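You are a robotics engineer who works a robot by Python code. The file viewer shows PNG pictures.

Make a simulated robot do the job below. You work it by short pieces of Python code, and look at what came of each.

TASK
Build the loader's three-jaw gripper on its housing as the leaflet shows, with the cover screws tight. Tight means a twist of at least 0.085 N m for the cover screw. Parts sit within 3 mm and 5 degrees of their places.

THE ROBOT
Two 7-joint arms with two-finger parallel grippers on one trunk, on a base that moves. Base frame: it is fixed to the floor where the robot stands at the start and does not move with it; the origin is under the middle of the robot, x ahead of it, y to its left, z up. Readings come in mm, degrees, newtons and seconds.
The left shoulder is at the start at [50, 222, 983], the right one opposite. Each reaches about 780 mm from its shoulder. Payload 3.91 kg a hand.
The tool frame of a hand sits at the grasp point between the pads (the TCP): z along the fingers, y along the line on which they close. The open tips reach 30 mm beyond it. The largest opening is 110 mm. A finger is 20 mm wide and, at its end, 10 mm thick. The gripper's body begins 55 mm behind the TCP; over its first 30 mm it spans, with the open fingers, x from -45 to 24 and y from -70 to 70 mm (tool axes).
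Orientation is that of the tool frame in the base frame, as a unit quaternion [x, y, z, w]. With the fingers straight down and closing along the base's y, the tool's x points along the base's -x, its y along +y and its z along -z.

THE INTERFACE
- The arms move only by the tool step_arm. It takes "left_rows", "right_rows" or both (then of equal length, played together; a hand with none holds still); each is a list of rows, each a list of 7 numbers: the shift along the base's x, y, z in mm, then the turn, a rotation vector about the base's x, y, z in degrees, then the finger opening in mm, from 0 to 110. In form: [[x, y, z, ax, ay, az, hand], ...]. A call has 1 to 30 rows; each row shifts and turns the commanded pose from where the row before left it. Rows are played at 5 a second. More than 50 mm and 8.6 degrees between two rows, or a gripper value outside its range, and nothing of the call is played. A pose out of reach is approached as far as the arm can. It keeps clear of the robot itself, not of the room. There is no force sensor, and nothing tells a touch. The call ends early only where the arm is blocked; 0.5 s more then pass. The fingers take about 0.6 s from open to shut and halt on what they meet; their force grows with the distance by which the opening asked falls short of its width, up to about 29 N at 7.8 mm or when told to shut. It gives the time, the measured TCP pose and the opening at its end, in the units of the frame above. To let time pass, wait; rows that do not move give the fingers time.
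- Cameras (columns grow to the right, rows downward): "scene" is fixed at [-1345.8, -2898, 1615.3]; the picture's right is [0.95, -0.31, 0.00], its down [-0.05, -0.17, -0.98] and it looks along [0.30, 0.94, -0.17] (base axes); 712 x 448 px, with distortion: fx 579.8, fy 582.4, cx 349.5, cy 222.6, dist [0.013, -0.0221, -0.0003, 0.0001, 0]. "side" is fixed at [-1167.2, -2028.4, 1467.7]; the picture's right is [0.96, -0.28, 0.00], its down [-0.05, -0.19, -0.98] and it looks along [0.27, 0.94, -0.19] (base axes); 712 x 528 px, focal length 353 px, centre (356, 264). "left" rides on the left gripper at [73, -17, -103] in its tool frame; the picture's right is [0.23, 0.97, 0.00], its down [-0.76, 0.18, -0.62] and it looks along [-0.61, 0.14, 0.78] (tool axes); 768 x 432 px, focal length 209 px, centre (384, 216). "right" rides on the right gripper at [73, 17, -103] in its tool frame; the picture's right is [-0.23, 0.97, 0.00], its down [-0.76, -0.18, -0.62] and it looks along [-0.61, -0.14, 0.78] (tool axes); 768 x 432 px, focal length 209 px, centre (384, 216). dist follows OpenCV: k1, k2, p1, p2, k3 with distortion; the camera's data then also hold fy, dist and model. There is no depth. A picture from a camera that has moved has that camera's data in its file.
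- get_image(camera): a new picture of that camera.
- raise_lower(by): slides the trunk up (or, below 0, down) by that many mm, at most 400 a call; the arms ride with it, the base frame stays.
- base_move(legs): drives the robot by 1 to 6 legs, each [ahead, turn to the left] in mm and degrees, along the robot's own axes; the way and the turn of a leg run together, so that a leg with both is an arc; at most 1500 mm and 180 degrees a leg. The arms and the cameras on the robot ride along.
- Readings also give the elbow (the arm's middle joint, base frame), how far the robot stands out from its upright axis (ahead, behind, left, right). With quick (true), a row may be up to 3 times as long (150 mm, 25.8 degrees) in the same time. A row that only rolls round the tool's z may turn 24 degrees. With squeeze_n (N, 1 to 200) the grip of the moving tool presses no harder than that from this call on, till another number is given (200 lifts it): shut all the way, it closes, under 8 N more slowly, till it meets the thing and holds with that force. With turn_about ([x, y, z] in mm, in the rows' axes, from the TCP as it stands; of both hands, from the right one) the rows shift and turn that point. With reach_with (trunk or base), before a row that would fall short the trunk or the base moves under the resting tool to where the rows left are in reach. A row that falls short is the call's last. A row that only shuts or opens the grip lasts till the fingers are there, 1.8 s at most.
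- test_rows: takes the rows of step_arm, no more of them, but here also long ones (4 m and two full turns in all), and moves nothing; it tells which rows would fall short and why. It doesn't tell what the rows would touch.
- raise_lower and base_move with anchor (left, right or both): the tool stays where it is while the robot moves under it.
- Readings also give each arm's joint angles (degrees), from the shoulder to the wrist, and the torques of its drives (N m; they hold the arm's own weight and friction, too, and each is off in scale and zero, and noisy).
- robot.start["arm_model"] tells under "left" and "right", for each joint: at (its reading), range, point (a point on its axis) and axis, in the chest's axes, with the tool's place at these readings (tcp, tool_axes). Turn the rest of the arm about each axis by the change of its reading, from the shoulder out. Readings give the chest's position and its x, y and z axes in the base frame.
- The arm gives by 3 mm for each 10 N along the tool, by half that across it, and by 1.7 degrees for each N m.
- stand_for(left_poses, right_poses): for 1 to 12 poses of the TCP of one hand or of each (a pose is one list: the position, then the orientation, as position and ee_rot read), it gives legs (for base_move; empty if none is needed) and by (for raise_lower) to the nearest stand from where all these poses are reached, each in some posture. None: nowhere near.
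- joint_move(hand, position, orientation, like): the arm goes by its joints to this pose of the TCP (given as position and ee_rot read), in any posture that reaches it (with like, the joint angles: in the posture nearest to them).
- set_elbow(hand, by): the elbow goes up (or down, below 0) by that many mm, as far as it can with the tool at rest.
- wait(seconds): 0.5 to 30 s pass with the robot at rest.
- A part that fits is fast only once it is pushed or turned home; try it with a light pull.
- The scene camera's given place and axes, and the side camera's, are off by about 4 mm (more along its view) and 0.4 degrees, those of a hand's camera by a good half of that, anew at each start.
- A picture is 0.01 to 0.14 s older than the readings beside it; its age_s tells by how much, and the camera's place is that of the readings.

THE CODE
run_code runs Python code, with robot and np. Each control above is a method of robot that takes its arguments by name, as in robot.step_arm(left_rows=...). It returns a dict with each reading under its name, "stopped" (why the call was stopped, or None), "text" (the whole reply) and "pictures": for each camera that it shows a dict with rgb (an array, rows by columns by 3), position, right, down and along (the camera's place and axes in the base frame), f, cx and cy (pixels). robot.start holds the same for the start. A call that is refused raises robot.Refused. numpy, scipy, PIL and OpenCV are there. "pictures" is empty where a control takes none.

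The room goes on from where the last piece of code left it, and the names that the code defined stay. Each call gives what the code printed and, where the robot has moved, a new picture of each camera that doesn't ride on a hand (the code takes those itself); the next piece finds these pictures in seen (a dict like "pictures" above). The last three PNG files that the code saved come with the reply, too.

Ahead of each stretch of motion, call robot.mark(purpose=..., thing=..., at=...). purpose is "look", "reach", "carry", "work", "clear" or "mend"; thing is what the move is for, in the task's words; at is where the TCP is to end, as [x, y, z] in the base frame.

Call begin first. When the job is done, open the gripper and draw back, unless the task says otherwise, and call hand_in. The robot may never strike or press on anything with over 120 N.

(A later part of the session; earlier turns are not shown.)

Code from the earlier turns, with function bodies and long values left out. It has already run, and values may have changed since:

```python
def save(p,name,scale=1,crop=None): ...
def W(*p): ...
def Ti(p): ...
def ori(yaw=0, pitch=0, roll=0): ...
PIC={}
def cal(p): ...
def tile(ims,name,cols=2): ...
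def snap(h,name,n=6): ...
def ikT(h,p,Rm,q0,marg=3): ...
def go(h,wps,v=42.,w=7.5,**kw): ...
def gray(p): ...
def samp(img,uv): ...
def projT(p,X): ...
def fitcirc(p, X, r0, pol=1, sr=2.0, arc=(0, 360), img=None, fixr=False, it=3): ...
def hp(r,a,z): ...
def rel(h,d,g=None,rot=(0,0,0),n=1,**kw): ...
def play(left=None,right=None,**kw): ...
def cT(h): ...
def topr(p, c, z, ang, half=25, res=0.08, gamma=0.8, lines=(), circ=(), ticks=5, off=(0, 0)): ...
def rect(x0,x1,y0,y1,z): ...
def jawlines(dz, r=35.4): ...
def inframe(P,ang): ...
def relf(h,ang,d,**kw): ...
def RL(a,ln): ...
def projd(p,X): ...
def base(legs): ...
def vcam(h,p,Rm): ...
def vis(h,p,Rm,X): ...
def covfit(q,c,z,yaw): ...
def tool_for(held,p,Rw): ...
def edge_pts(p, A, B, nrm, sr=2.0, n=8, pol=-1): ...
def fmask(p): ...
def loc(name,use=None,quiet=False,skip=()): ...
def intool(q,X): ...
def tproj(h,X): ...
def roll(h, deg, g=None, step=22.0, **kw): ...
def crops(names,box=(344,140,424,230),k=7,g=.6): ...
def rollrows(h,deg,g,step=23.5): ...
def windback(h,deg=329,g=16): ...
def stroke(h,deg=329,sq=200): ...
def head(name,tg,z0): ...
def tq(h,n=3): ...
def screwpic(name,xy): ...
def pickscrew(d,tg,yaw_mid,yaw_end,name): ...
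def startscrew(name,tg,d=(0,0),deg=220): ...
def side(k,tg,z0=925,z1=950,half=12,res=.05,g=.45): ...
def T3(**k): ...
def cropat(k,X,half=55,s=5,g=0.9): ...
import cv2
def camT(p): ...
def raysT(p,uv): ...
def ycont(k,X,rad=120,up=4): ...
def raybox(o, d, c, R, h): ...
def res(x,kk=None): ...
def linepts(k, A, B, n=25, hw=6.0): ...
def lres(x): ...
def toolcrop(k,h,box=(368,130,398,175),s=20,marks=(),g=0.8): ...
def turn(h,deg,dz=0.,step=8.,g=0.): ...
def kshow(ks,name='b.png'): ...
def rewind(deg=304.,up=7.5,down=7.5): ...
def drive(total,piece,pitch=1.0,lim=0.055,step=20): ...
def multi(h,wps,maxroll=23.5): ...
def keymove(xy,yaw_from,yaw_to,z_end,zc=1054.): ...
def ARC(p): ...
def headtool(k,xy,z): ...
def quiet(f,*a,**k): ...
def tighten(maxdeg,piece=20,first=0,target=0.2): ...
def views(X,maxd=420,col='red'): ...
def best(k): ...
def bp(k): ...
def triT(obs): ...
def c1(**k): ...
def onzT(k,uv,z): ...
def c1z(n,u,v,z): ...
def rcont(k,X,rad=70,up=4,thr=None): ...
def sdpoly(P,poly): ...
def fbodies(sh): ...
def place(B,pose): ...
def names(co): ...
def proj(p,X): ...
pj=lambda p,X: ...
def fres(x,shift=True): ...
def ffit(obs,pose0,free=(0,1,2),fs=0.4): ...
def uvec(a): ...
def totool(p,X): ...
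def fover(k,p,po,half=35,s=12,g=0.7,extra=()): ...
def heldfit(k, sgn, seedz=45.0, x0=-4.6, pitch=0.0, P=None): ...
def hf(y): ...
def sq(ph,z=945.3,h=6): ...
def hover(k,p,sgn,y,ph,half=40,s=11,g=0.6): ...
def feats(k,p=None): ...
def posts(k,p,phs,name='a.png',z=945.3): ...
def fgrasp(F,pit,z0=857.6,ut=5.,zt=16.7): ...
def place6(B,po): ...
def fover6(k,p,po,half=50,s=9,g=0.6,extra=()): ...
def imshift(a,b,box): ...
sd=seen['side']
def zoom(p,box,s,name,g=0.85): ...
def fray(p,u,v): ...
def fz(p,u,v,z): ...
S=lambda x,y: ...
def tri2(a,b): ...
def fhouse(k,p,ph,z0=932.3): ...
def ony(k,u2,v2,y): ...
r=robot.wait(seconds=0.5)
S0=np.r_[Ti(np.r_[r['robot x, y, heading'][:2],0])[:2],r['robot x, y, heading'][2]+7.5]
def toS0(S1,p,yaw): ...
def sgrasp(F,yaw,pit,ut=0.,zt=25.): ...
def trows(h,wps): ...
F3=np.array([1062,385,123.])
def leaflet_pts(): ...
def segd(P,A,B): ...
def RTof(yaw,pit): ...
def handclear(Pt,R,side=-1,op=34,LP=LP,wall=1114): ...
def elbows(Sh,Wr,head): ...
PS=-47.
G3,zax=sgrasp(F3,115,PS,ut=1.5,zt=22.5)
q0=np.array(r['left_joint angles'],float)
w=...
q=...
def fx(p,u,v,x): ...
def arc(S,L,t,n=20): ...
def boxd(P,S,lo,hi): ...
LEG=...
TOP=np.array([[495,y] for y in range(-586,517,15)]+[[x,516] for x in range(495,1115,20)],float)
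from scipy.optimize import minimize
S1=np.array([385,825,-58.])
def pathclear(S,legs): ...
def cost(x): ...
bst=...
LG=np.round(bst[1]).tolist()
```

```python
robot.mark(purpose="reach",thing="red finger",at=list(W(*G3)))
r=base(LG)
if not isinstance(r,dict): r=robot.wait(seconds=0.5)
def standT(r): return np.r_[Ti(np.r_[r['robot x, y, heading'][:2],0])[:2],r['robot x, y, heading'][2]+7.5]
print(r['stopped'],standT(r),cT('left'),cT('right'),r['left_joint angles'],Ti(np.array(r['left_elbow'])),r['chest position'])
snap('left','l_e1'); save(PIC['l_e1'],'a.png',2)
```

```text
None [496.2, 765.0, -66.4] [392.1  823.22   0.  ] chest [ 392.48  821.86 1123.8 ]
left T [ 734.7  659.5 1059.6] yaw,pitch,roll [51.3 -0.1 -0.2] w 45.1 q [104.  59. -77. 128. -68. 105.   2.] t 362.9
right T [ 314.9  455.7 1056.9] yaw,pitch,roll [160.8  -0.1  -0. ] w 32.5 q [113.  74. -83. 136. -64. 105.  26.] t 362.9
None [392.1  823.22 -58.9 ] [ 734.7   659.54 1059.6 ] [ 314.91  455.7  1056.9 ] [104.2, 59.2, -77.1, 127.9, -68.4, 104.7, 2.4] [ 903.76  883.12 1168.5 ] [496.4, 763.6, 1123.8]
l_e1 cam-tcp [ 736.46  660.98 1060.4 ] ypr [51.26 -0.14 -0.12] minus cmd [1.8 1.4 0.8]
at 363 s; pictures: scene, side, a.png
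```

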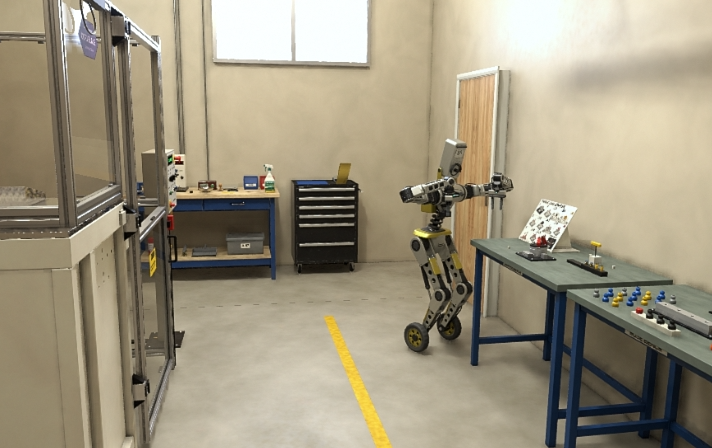

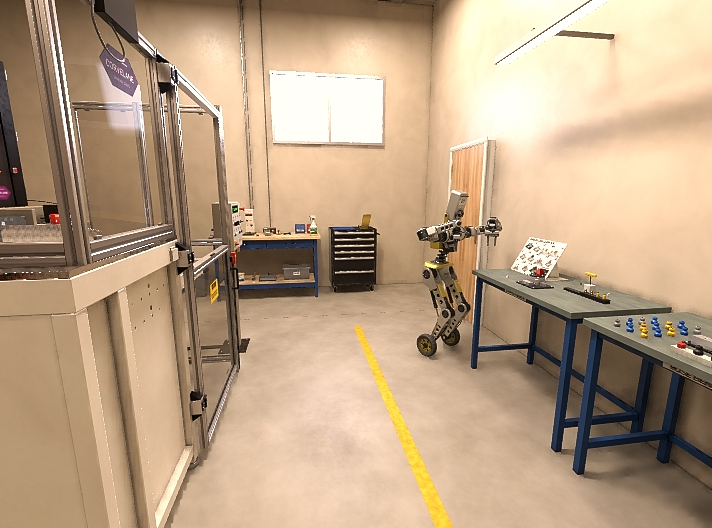

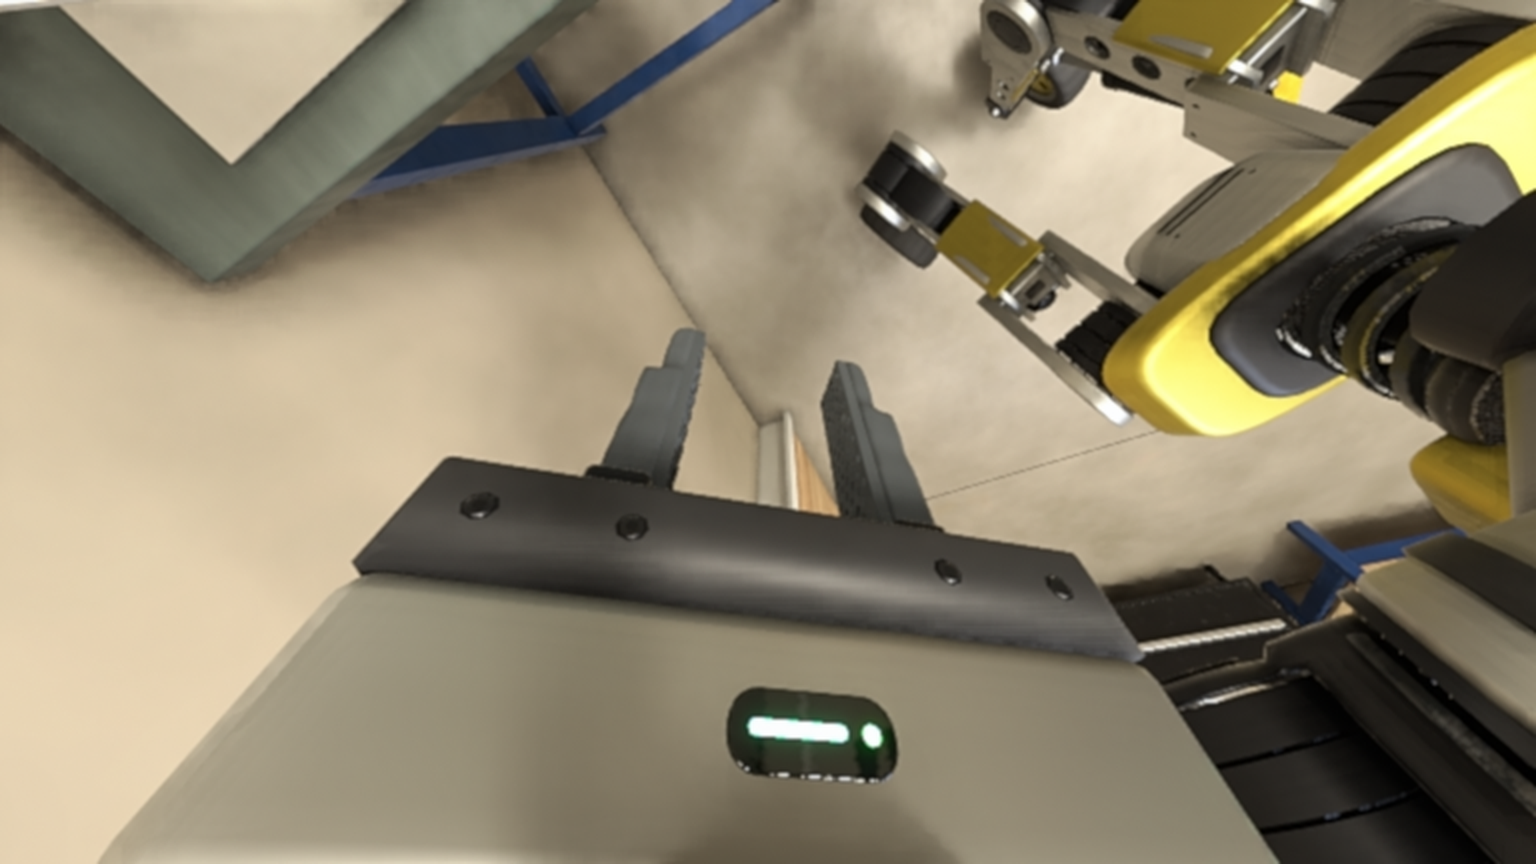

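```python
r=go('left',[(np.array([860,600,1030.]),ori(88,-25),38.),(np.array([985,560,985.]),ori(114,PS),34.)])
print(Ti(np.array(r['left_elbow'])) if isinstance(r,dict) else '')
snap('left','l_e2'); save(PIC['l_e2'],'a.png',2)
p=cal('l_e2'); P=rcont('l_e2',[1062,385,880],rad=70); print(len(P))
for a in (123,242): print(ffit([(p,P)],[1062,385,a]))
```

```text
left T [986.  561.7 984.8] yaw,pitch,roll [113.6 -47.2  -0.2] w 34.8 q [  80.   78.  -80.  107. -113.   48.   30.] t 365.9
   meas-cmd [ 1.   1.7 -0.2] rot [-0.1 -0.2 -0.2]
[ 897.31  976.58 1114.2 ]
l_e2 cam-tcp [986.3  562.33 985.  ] ypr [113.73 -47.1   -0.19] minus cmd [1.3 2.3 0. ]
59
(array([1064.34,  364.9 ,  169.51]), np.float64(9.29595062668842), array([0.54, 3.1 , 7.59]))
(array([1059.9 ,  394.74,  251.77]), np.float64(4.704697525325995), array([0.39, 0.94, 1.91]))
at 366 s; pictures: scene, side, a.png
```

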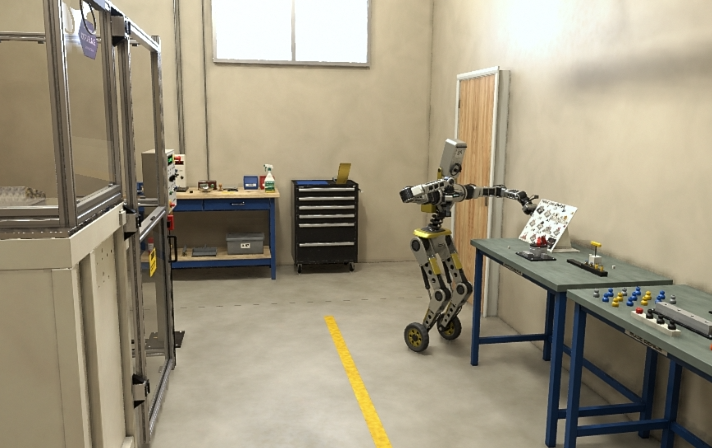

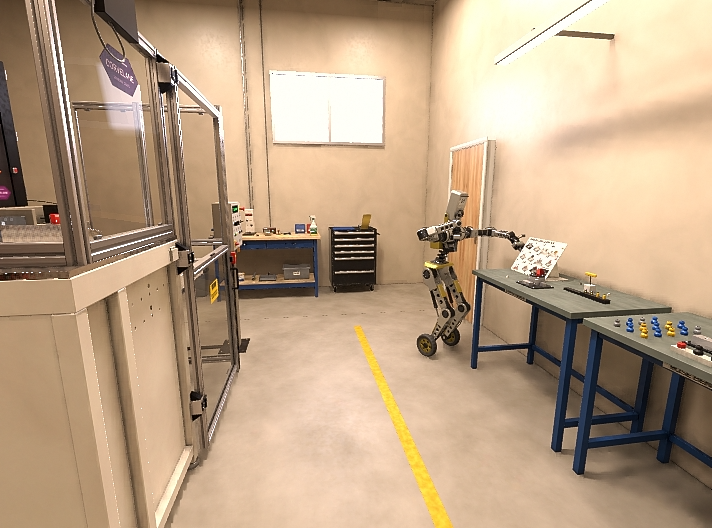

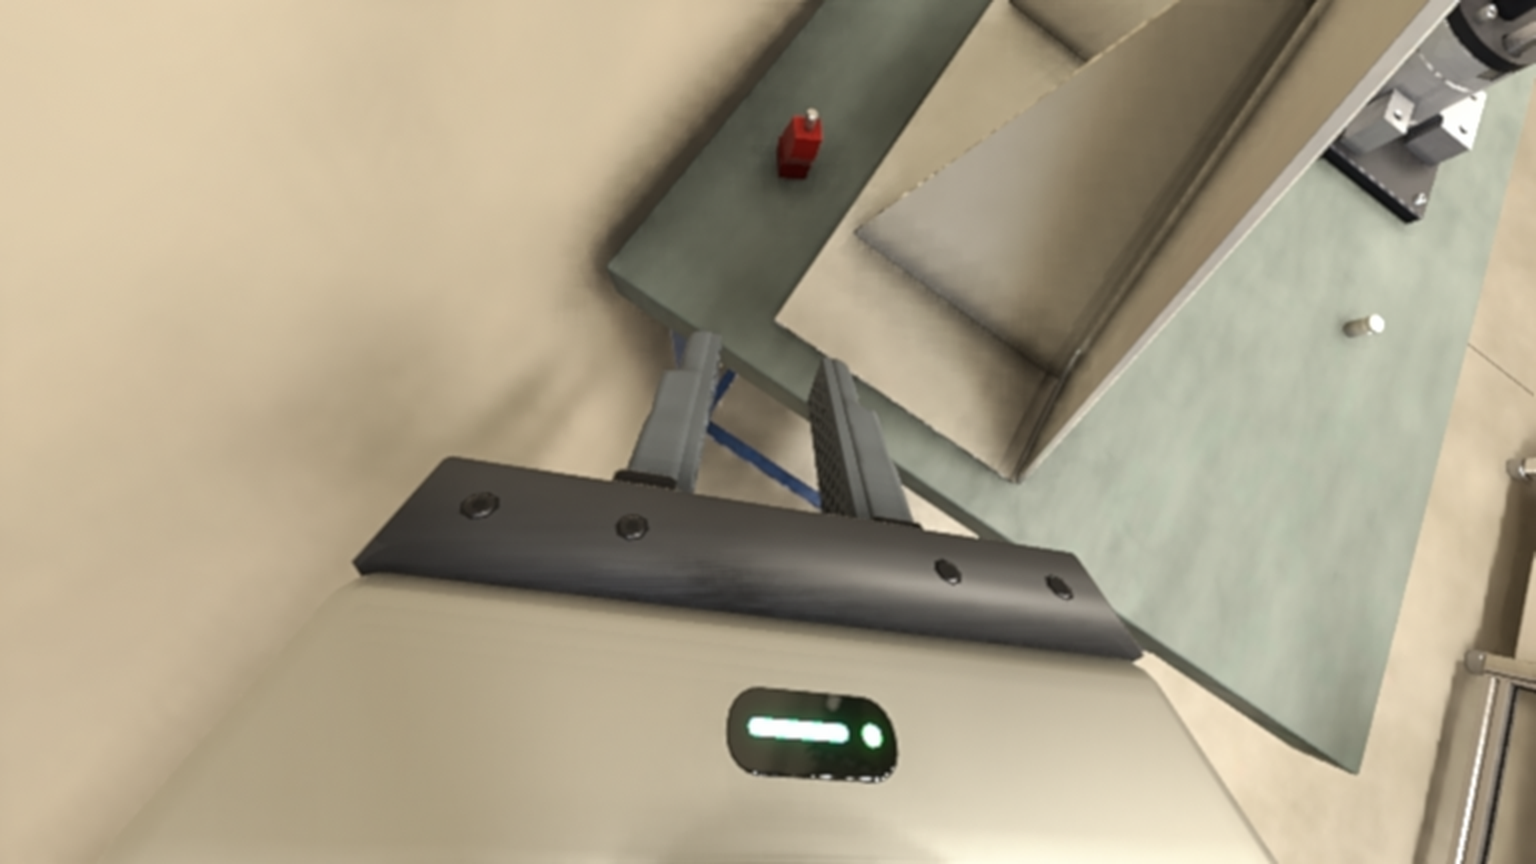

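```python
k='l_e2'
for nm,(u,v),z in [('bench corner',(608,267),857.6),('bench back',(828,0),857.6),('plate corner',(774,319),861),('gusset',(855,232),861),('gusset front',(1052,376),861),('board foot',(1018,484),861),('bench FL',(1357,773),857.6),('finger base',(778,178),857.6),('finger base',(807,178),857.6),('pad1',(1352,329),857.6)]:
    print(nm,np.round(onzT(k,(u/2-.25,v/2-.25),z),1))
yg=onzT(k,(855/2,232/2),861)[1]; yb=onzT(k,(1018/2,484/2),861)[1]
print('gusset edge',[ony(k,u,v,yg) for u,v in [(960,156),(1085,62),(1175,0)]]); print('board edge',[ony(k,u,v,yb) for u,v in [(1200,280),(1340,135),(1455,12)]])
def rcont2(k,X,rad=60,up=4,p=None):
    rgb=PIC[k]['rgb'].astype(np.float32); uv=projT(p or bp(k),np.array(X,float))
    u0,v0=max(0,int(uv[0])-rad),max(0,int(uv[1])-rad)
    c=cv2.resize(rgb[v0:int(uv[1])+rad,u0:int(uv[0])+rad],None,fx=up,fy=up,interpolation=cv2.INTER_CUBIC)
    m=((c[...,0]-c[...,1])/(c[...,0]+c[...,1]+10)>0.27).astype(np.uint8)
    n,lab,st,ce=cv2.connectedComponentsWithStats(m); l=1+np.argmax(st[1:,4])
    q=max(cv2.findContours((lab==l).astype(np.uint8),cv2.RETR_EXTERNAL,cv2.CHAIN_APPROX_NONE)[0],key=len)[:,0,:].astype(float)
    return (q[::3]+0.5)/up-0.5+[u0,v0]
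P=rcont2(k,[1062,385,880])
for x0,y0,a in [(1060,375,123),(1060,385,110),(1060,380,130)]: print(ffit([(p,P)],[x0,y0,a]))
po=ffit([(p,P)],[1060,378,120])[0]
tile([fover6(k,p,[po[0],po[1],po[2],857.6,0,0],half=30,s=14)],'a.png',1)
```

```text
bench corner [1112.8  508.9  857.6]
bench back [1112.6  243.   857.6]
plate corner [1011.9  476.9  861. ]
gusset [1000.3  391.7  861. ]
gusset front [830.4 393.9 861. ]
board foot [818.  475.3 861. ]
bench FL [497.6 508.2 857.6]
finger base [1063.7  389.6  857.6]
finger base [1048.1  376.5  857.6]
pad1 [610.9 187.9 857.6]
gusset edge [array([976., 392., 945.]), array([ 962.,  392., 1000.]), array([ 954.,  392., 1023.])]
board edge [array([ 912.,  475., 1026.]), array([ 930.,  475., 1059.]), array([ 939.,  475., 1075.])]
(array([1061.46,  374.78,  121.24]), np.float64(8.720617355993008), array([0.3 , 0.84, 2.69]))
(array([1061.46,  374.78,  121.24]), np.float64(8.720617355993934), array([0.3 , 0.84, 2.69]))
(array([1061.46,  374.78,  121.24]), np.float64(8.720617355995767), array([0.3 , 0.84, 2.69]))
at 366 s; pictures: a.png
```

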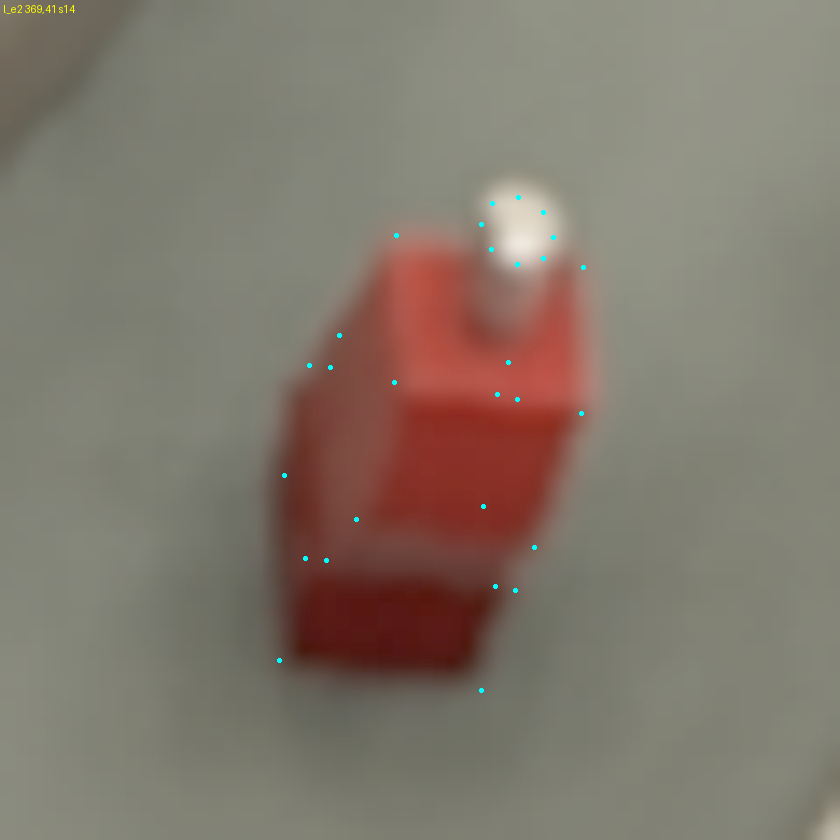

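```python
def leaflet_pts():
    P=[]
    for t in np.linspace(0,1,60):
        for y in np.r_[np.linspace(380,476,8)]: P.append([819+t*150,y,860+t*262]); P.append([826+t*150,y,860+t*258])
    for z in np.linspace(860,1060,60):
        xb=1000.5-0.28*(z-860); xf=819+(z-860)*0.573
        for x in np.linspace(xf,xb,8): P.append([x,392.5,z])
    return np.array(P)
LP=leaflet_pts(); F3=np.array([1062.2,375.3,128.])
Sh=np.r_[392.1,823.2,1123.8]+50*uvec(-58.9)+222*uvec(31.1)
for yaw in (116,120,124,128):
  for pit in (-47,-55,-62):
    G3,zax=sgrasp(F3,yaw,pit,ut=2.5,zt=15+10*abs(np.sin(np.radians(pit)))); R=RTof(yaw,pit); o,Wr=handclear(G3,R,LP=LP,wall=1113)
    D_,E=elbows(Sh,Wr,0); print(yaw,pit,o,np.round(Wr),round(D_),[(round(segd(LP,Wr,e)-42),round(np.degrees(np.arccos((Wr-e)@zax/289)))) for e in E[:3]])
```

```text
116 -47 {'body': (15, 22, 47), 'cam': (68, 19, 119), 'fing': (25, 18, 15), 'wrist': 31} [ 991.  522. 1030.] 543 [(31, 41), (31, 34), (31, 26)]
116 -55 {'body': (16, 26, 35), 'cam': (68, 28, 111), 'fing': (23, 19, 15), 'wrist': 45} [ 982.  539. 1007.] 530 [(46, 32), (46, 24), (46, 16)]
116 -62 {'body': (18, 30, 24), 'cam': (69, 36, 102), 'fing': (21, 19, 15), 'wrist': 57} [976. 552. 984.] 522 [(59, 24), (59, 16), (59, 8)]
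120 -47 {'body': (10, 26, 47), 'cam': (63, 22, 119), 'fing': (22, 19, 15), 'wrist': 21} [ 981.  516. 1030.] 540 [(21, 42), (21, 35), (21, 27)]
120 -55 {'body': (11, 32, 35), 'cam': (63, 32, 111), 'fing': (20, 20, 15), 'wrist': 35} [ 971.  533. 1007.] 526 [(35, 34), (35, 26), (35, 18)]
120 -62 {'body': (13, 36, 24), 'cam': (64, 41, 102), 'fing': (19, 20, 15), 'wrist': 46} [964. 545. 984.] 518 [(48, 26), (48, 19), (48, 13)]
124 -47 {'body': (5, 31, 47), 'cam': (59, 24, 119), 'fing': (20, 20, 15), 'wrist': 10} [ 971.  510. 1030.] 537 [(11, 43), (11, 36), (11, 28)]
124 -55 {'body': (6, 37, 35), 'cam': (58, 35, 111), 'fing': (17, 21, 15), 'wrist': 24} [ 960.  526. 1007.] 523 [(24, 36), (24, 29), (24, 21)]
124 -62 {'body': (7, 41, 24), 'cam': (59, 45, 102), 'fing': (16, 21, 15), 'wrist': 34} [952. 538. 984.] 515 [(36, 29), (36, 24), (36, 18)]
128 -47 {'body': (0, 36, 47), 'cam': (55, 27, 119), 'fing': (17, 21, 15), 'wrist': 0} [ 962.  504. 1030.] 536 [(1, 45), (1, 38), (1, 31)]
128 -55 {'body': (1, 42, 35), 'cam': (53, 39, 111), 'fing': (14, 22, 15), 'wrist': 12} [ 950.  519. 1007.] 522 [(12, 38), (12, 32), (12, 25)]
128 -62 {'body': (1, 47, 24), 'cam': (54, 50, 102), 'fing': (12, 22, 15), 'wrist': 23} [941. 530. 984.] 514 [(24, 32), (24, 28), (24, 24)]
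at 366 s; pictures: none, as the robot has not moved
```

```python
PS=-52.; Y3=119.
G3,zax=sgrasp(F3,Y3,PS,ut=2.5,zt=23.5); R3=RTof(Y3,PS)
pre=G3+55*uvec(Y3-8)+[0,0,22]
a=cT('left')
for t in np.linspace(0,1,6):
    print(handclear(a+(pre-a)*t,RTof(114+5*t,-47-5*t),LP=LP,wall=1113)[0])
for t in np.linspace(0,1,4): print(handclear(pre+(G3-pre)*t,R3,LP=LP,wall=1113)[0])
r=go('left',[(pre,ori(Y3+0.2,PS),34.)],v=30)
print(Ti(np.array(r['left_elbow'])))
snap('left','l_e3'); save(PIC['l_e3'],'a.png',2)
p=cal('l_e3'); P=rcont2('l_e3',[1062,378,880]); po,_,q=ffit([(p,P)],F3); print(po,q)
tile([fover6('l_e3',p,[po[0],po[1],po[2],857.6,0,0],half=40,s=11)],'b.png',1)
```

```text
{'body': (82, 87, 132), 'cam': (72, 86, 204), 'fing': (77, 85, 100), 'wrist': 119}
{'body': (61, 79, 118), 'cam': (56, 78, 190), 'fing': (73, 76, 87), 'wrist': 99}
{'body': (44, 71, 104), 'cam': (47, 70, 177), 'fing': (68, 67, 75), 'wrist': 80}
{'body': (38, 64, 90), 'cam': (43, 62, 164), 'fing': (61, 57, 62), 'wrist': 64}
{'body': (33, 56, 76), 'cam': (39, 55, 150), 'fing': (42, 48, 50), 'wrist': 53}
{'body': (29, 48, 62), 'cam': (43, 47, 137), 'fing': (30, 39, 37), 'wrist': 46}
{'body': (29, 48, 62), 'cam': (43, 47, 137), 'fing': (30, 39, 37), 'wrist': 46}
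{'body': (37, 42, 55), 'cam': (52, 40, 129), 'fing': (23, 32, 30), 'wrist': 42}
{'body': (22, 35, 47), 'cam': (61, 34, 122), 'fing': (22, 26, 23), 'wrist': 37}
{'body': (12, 28, 40), 'cam': (64, 27, 115), 'fing': (22, 19, 15), 'wrist': 32}
left T [1029.3  450.2  922.2] yaw,pitch,roll [118.6 -52.1  -0.1] w 34.8 q [  76.   56.  -86.   80. -127.   35.   39.] t 367.5
   meas-cmd [-0.7  1.   0.9] rot [-0.1 -0.1 -0.5]
[ 903.65  861.72 1079.9 ]
l_e3 cam-tcp [1029.11  450.65  922.3 ] ypr [118.75 -52.24  -0.14] minus cmd [-0.9  1.5  1. ]
[1060.29  374.53  125.14] [0.19 0.57 3.64]
at 368 s; pictures: scene, side, a.png, b.png
```

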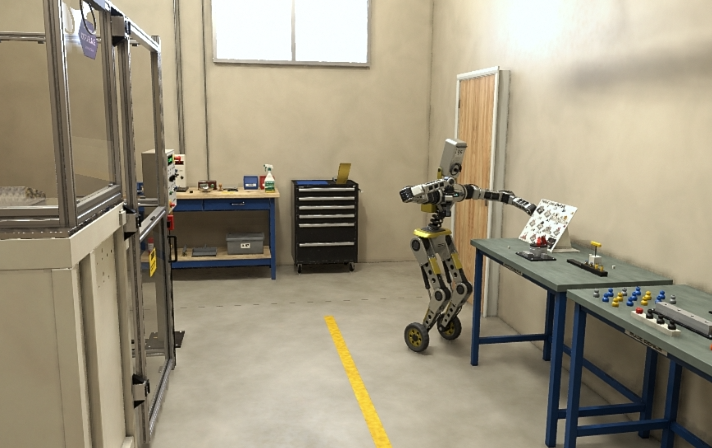

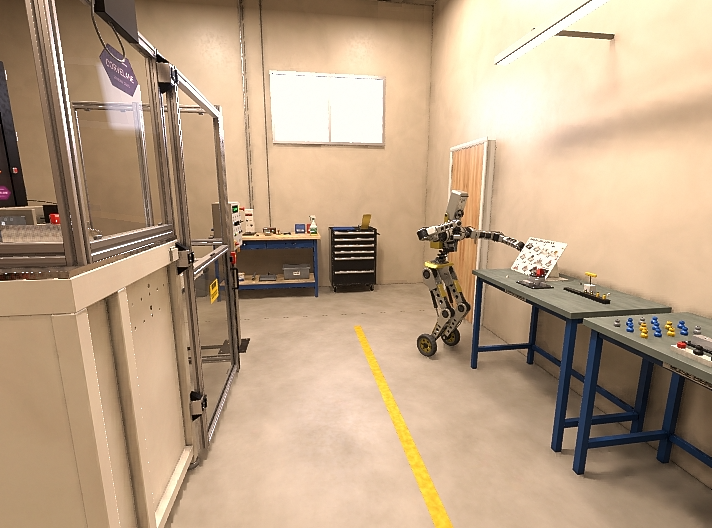

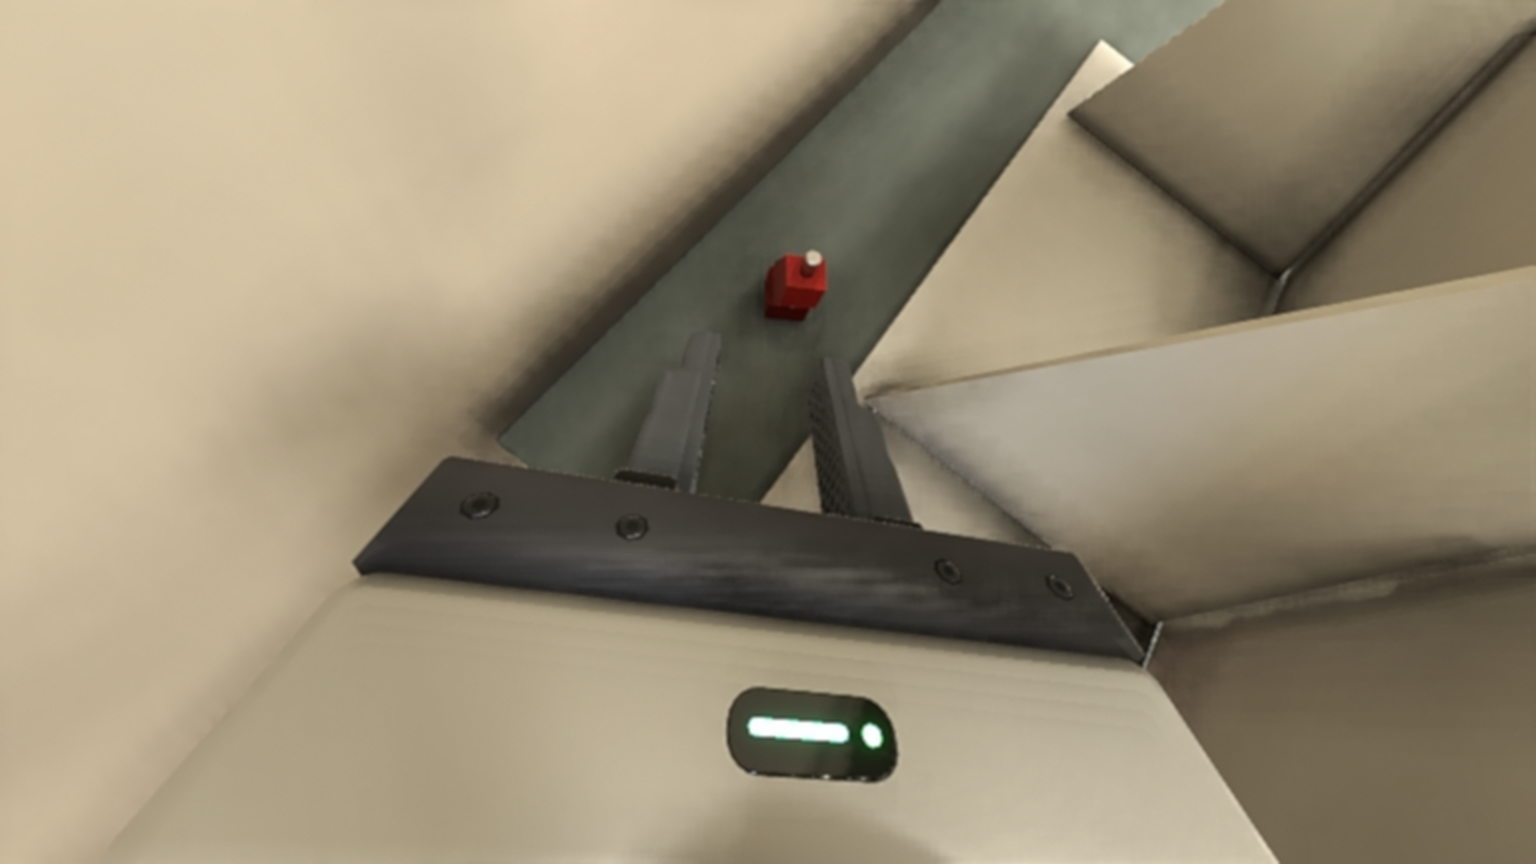

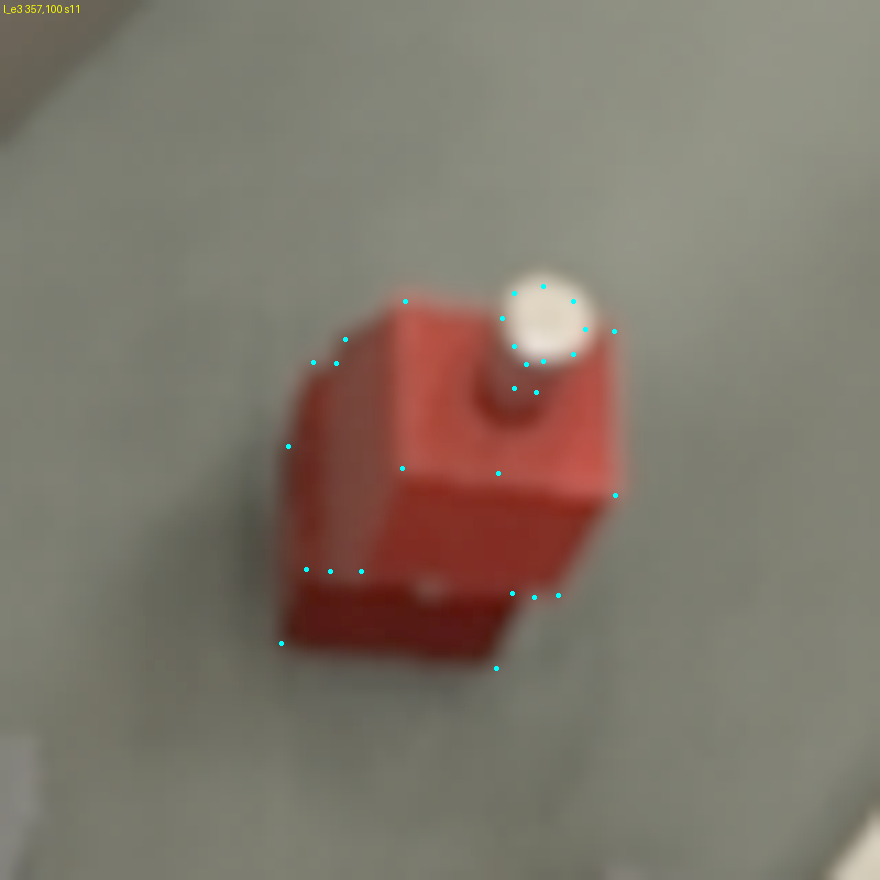

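```python
print('gusset',np.round(onzT('l_e3',(866/2,400/2),861),1),'bench corner',np.round(onzT('l_e3',(497/2,440/2),857.6),1))
Fm=np.r_[po[:2]+10*uvec(126)[:2],0]
Gd,_=sgrasp(Fm,Y3,PS,ut=-7.5,zt=23.5); d=Gd-Ti(np.array(p['Pt'])); print(Gd,d, handclear(Gd,R3,LP=LP,wall=1113)[0])
c0=cT('left')
r=go('left',[(c0+d+18*uvec(Y3)+[0,0,5],None,34.),(c0+d,None,34.)],v=14)
snap('left','l_e4'); save(PIC['l_e4'],'a.png',2)
p=cal('l_e4'); P=rcont2('l_e4',[1060,378,880]); po,_,q=ffit([(p,P)],po); print(po,q,totool(p,[*(po[:2]+10*uvec(po[2])[:2]),857.6+28]))
tile([fover6('l_e4',p,[po[0],po[1],po[2],857.6,0,0],half=45,s=10)],'b.png',1)
```

```text
gusset [997.8 392.2 861. ] bench corner [1112.3  509.2  857.6]
[1046.78  396.39  899.26] [ 17.68 -54.25 -23.03] {'body': (9, 31, 40), 'cam': (61, 30, 115), 'fing': (19, 22, 15), 'wrist': 29}
left T [1048.6  396.6  898.6] yaw,pitch,roll [119.  -52.1  -0.2] w 34.8 q [  75.   42.  -86.   59. -120.   31.   30.] t 369.0
   meas-cmd [0.9 1.7 0.4] rot [-0.  -0.2 -0. ]
l_e4 cam-tcp [1047.39  397.25  899.87] ypr [119.31 -52.15   0.07] minus cmd [-0.3  2.3  1.6]
[1057.15  375.15  118.86] [ 1.31  3.24 10.2 ] [-2.65  2.21 19.85]
at 369 s; pictures: scene, side, a.png, b.png
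```

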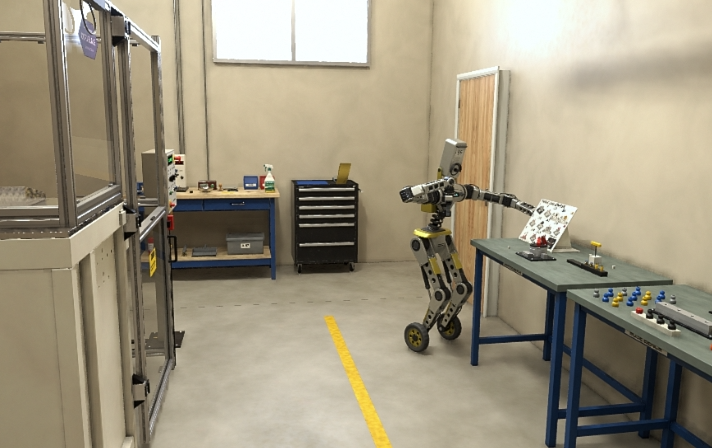

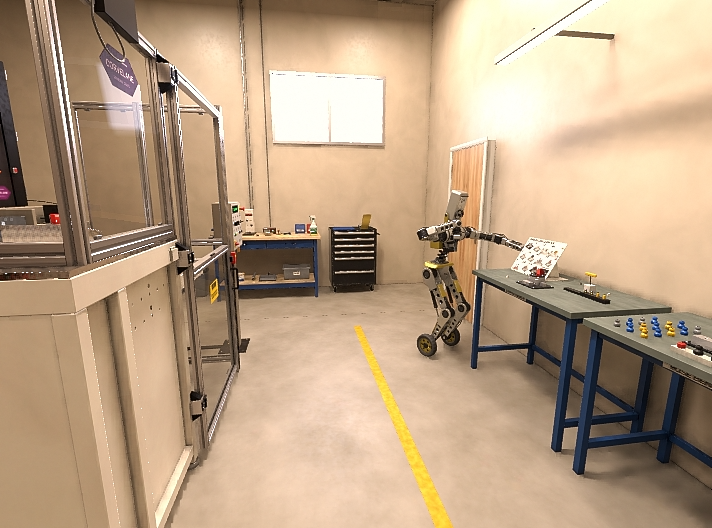

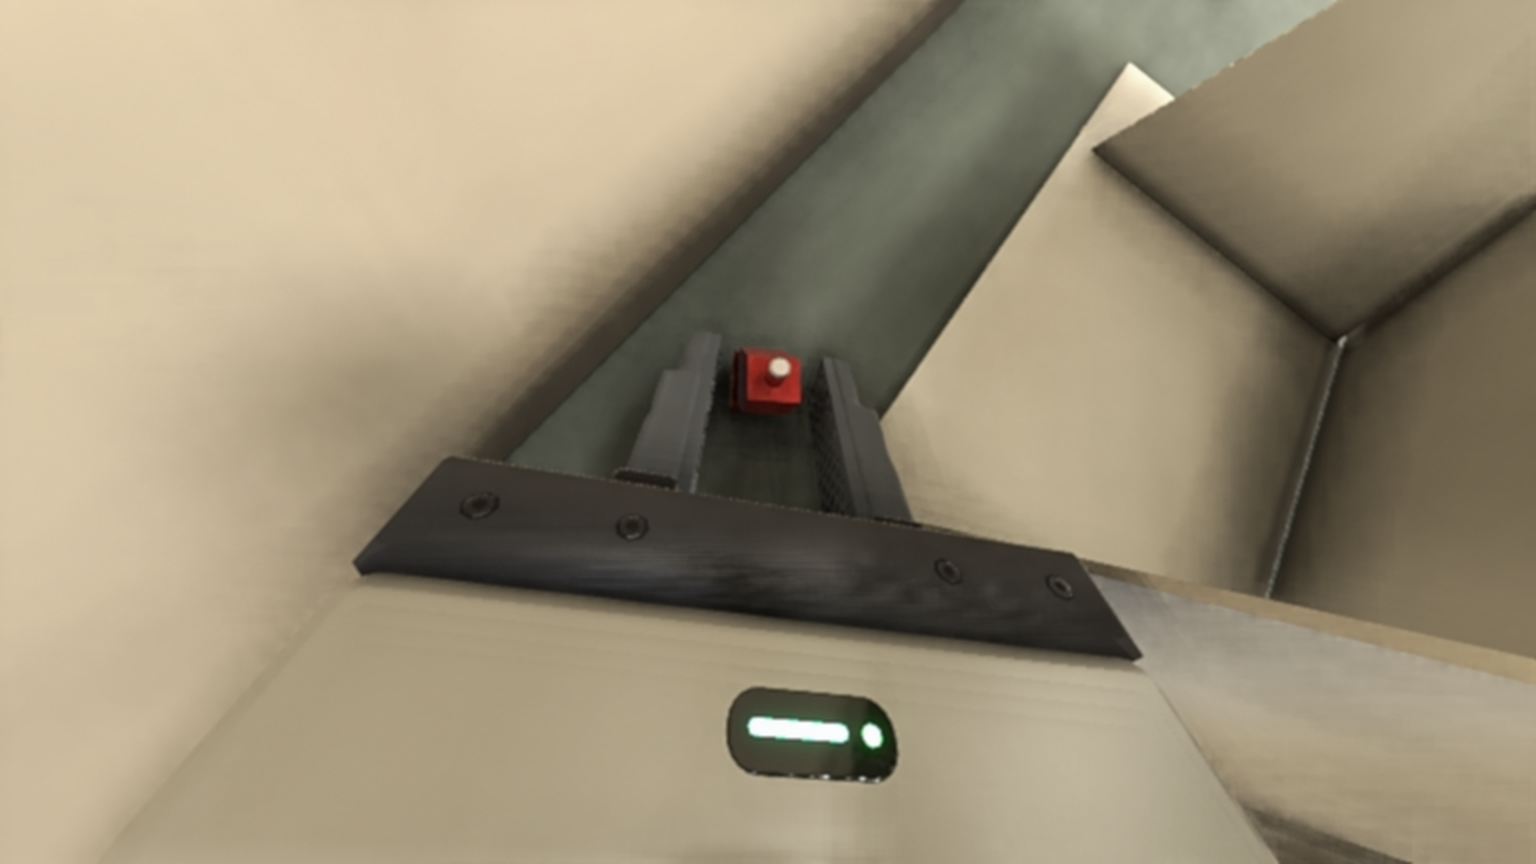

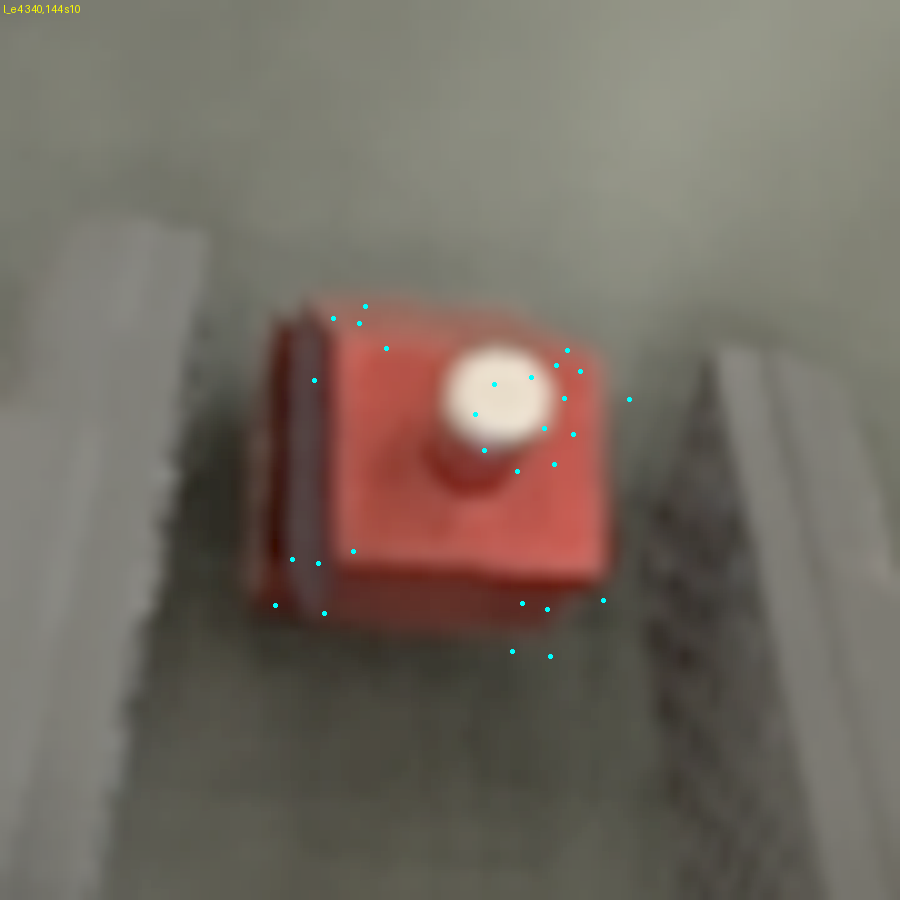

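```python
play(left=[[0,0,0,0,0,0,0.]],squeeze_n=10)
play(left=[[0,0,0,0,0,0,0.]],squeeze_n=200)
snap('left','l_e5'); p=cal('l_e5')
tile([cropat(k,[1056,381,890],half=45,s=10,g=0.7) for k in ('l_e4','l_e5')],'b.png',2)
```

```text
left T [1048.9  395.8  898.7] yaw,pitch,roll [118.9 -52.3  -0.2] w 15.6 q [  75.   42.  -85.   59. -120.   31.   30.] t 371.0
   meas-cmd [1.2 0.9 0.5] rot [-0.2 -0.3 -0.1]
left T [1048.9  395.8  898.7] yaw,pitch,roll [118.9 -52.3  -0.2] w 15.1 q [  75.   42.  -86.   59. -120.   31.   30.] t 371.5
   meas-cmd [1.2 0.9 0.5] rot [-0.2 -0.3 -0.1]
l_e5 cam-tcp [1047.65  396.57  899.9 ] ypr [119.31 -52.38  -0.04] minus cmd [-0.   1.7  1.7]
at 372 s; pictures: scene, side, b.png
```

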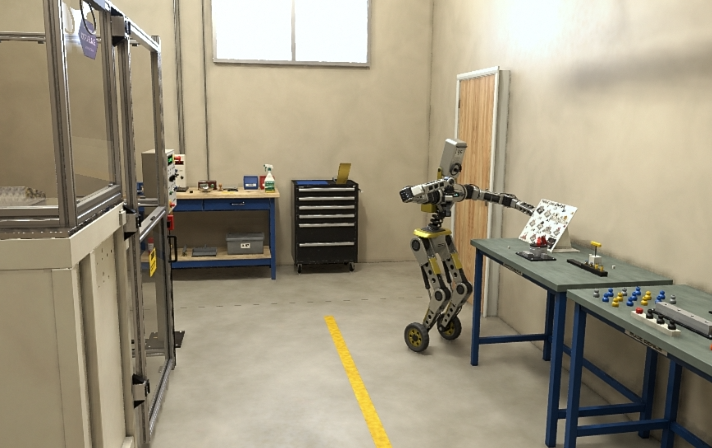

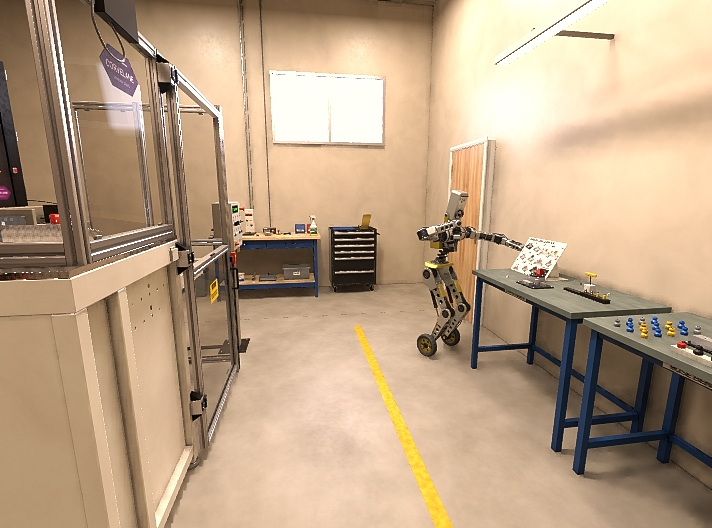

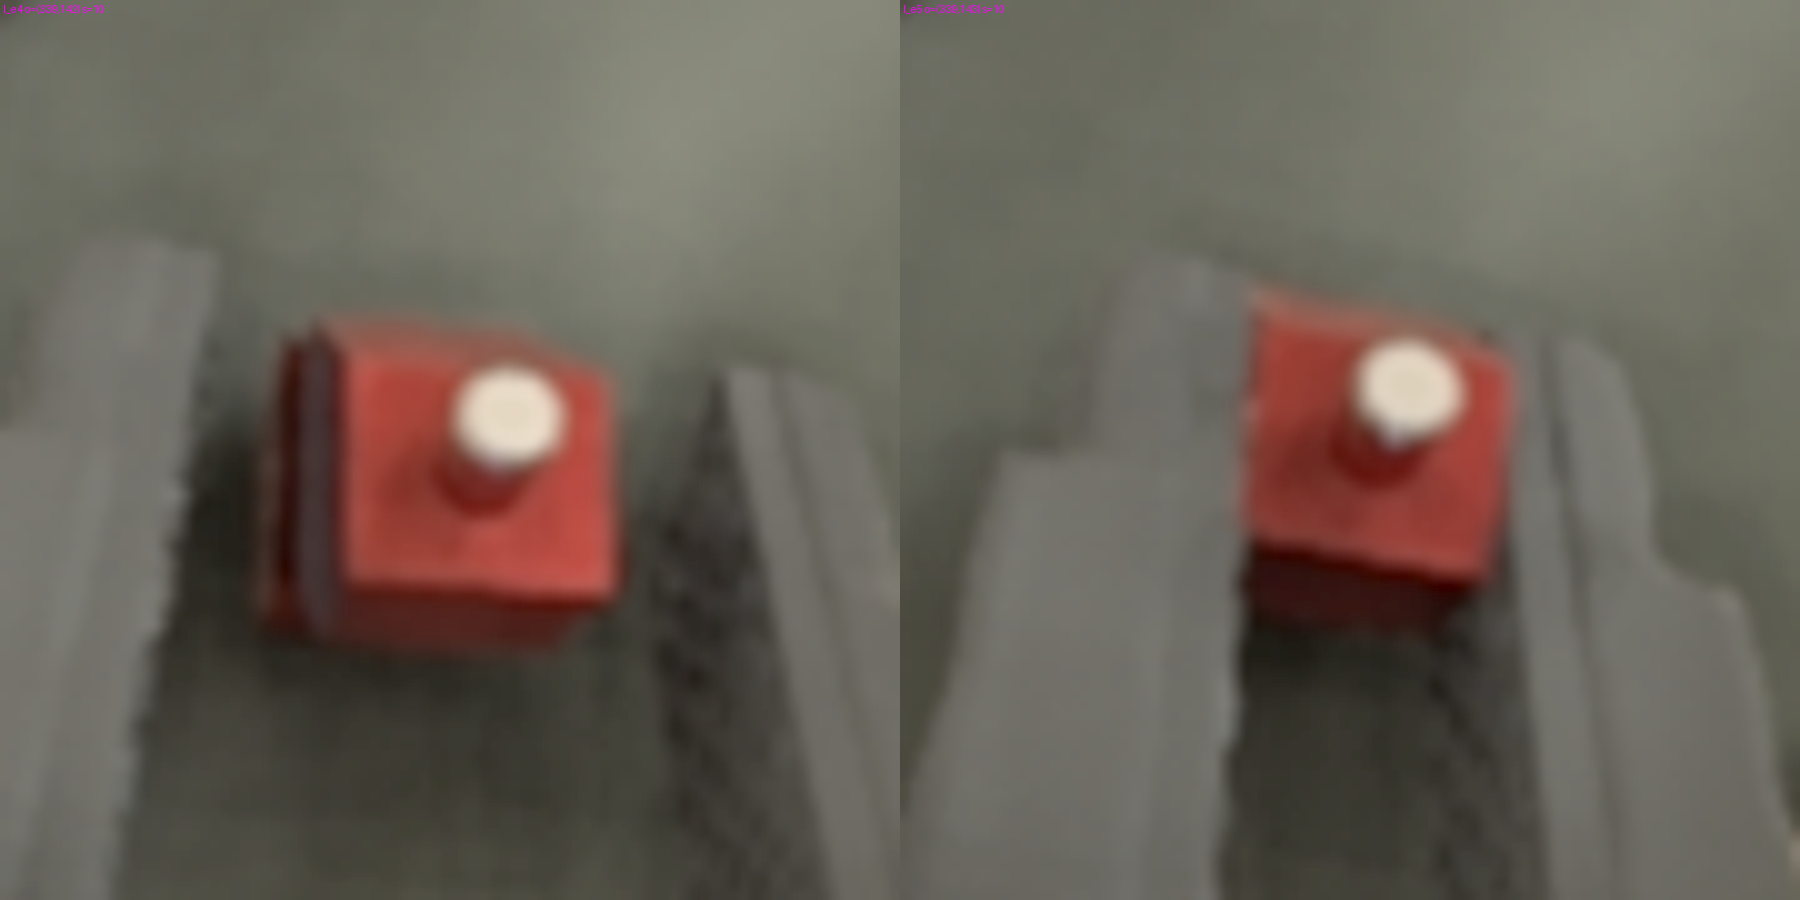

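```python
c0=cT('left'); ZG=c0[2]
robot.mark(purpose="carry",thing="red finger",at=list(W(715,465,ZG)))
w=[(c0+6*uvec(Y3)+[0,0,7],None,0.),(c0+55*uvec(Y3-8)+[0,0,24],None,0.),(np.array([1000,540,930.]),ori(116,PS),0.),(np.array([890,570,930.]),ori(106,PS),0.),(np.array([745,495,922.]),ori(94,PS),0.),(np.array([715,465,ZG+8]),ori(92,PS),0.)]
prev=c0;py=Y3
for P_,R_,_ in w:
    pass
print(trows('left',w))
r=go('left',w,v=36)
snap('left','l_e6'); p=cal('l_e6'); print(Ti(np.array(r['left_elbow'])))
tile([toolcrop(k,'left',box=(350,150,420,220),s=10) for k in ('l_e5','l_e6')],'b.png',2); save(PIC['l_e6'],'a.png',2)
```

```text
every row is in reach
left T [715.7 465.5 906.5] yaw,pitch,roll [ 91.6 -52.   -0.4] w 15.1 q [  69.   50.  -88.  124. -153.   54.   62.] t 375.0
   meas-cmd [0.7 0.5 0.3] rot [ 0.  -0.3 -0.1]
l_e6 cam-tcp [715.66 465.74 905.63] ypr [ 91.98 -52.02  -0.27] minus cmd [ 0.7  0.7 -0.6]
[ 892.64  837.38 1048.2 ]
at 375 s; pictures: scene, side, b.png, a.png
```

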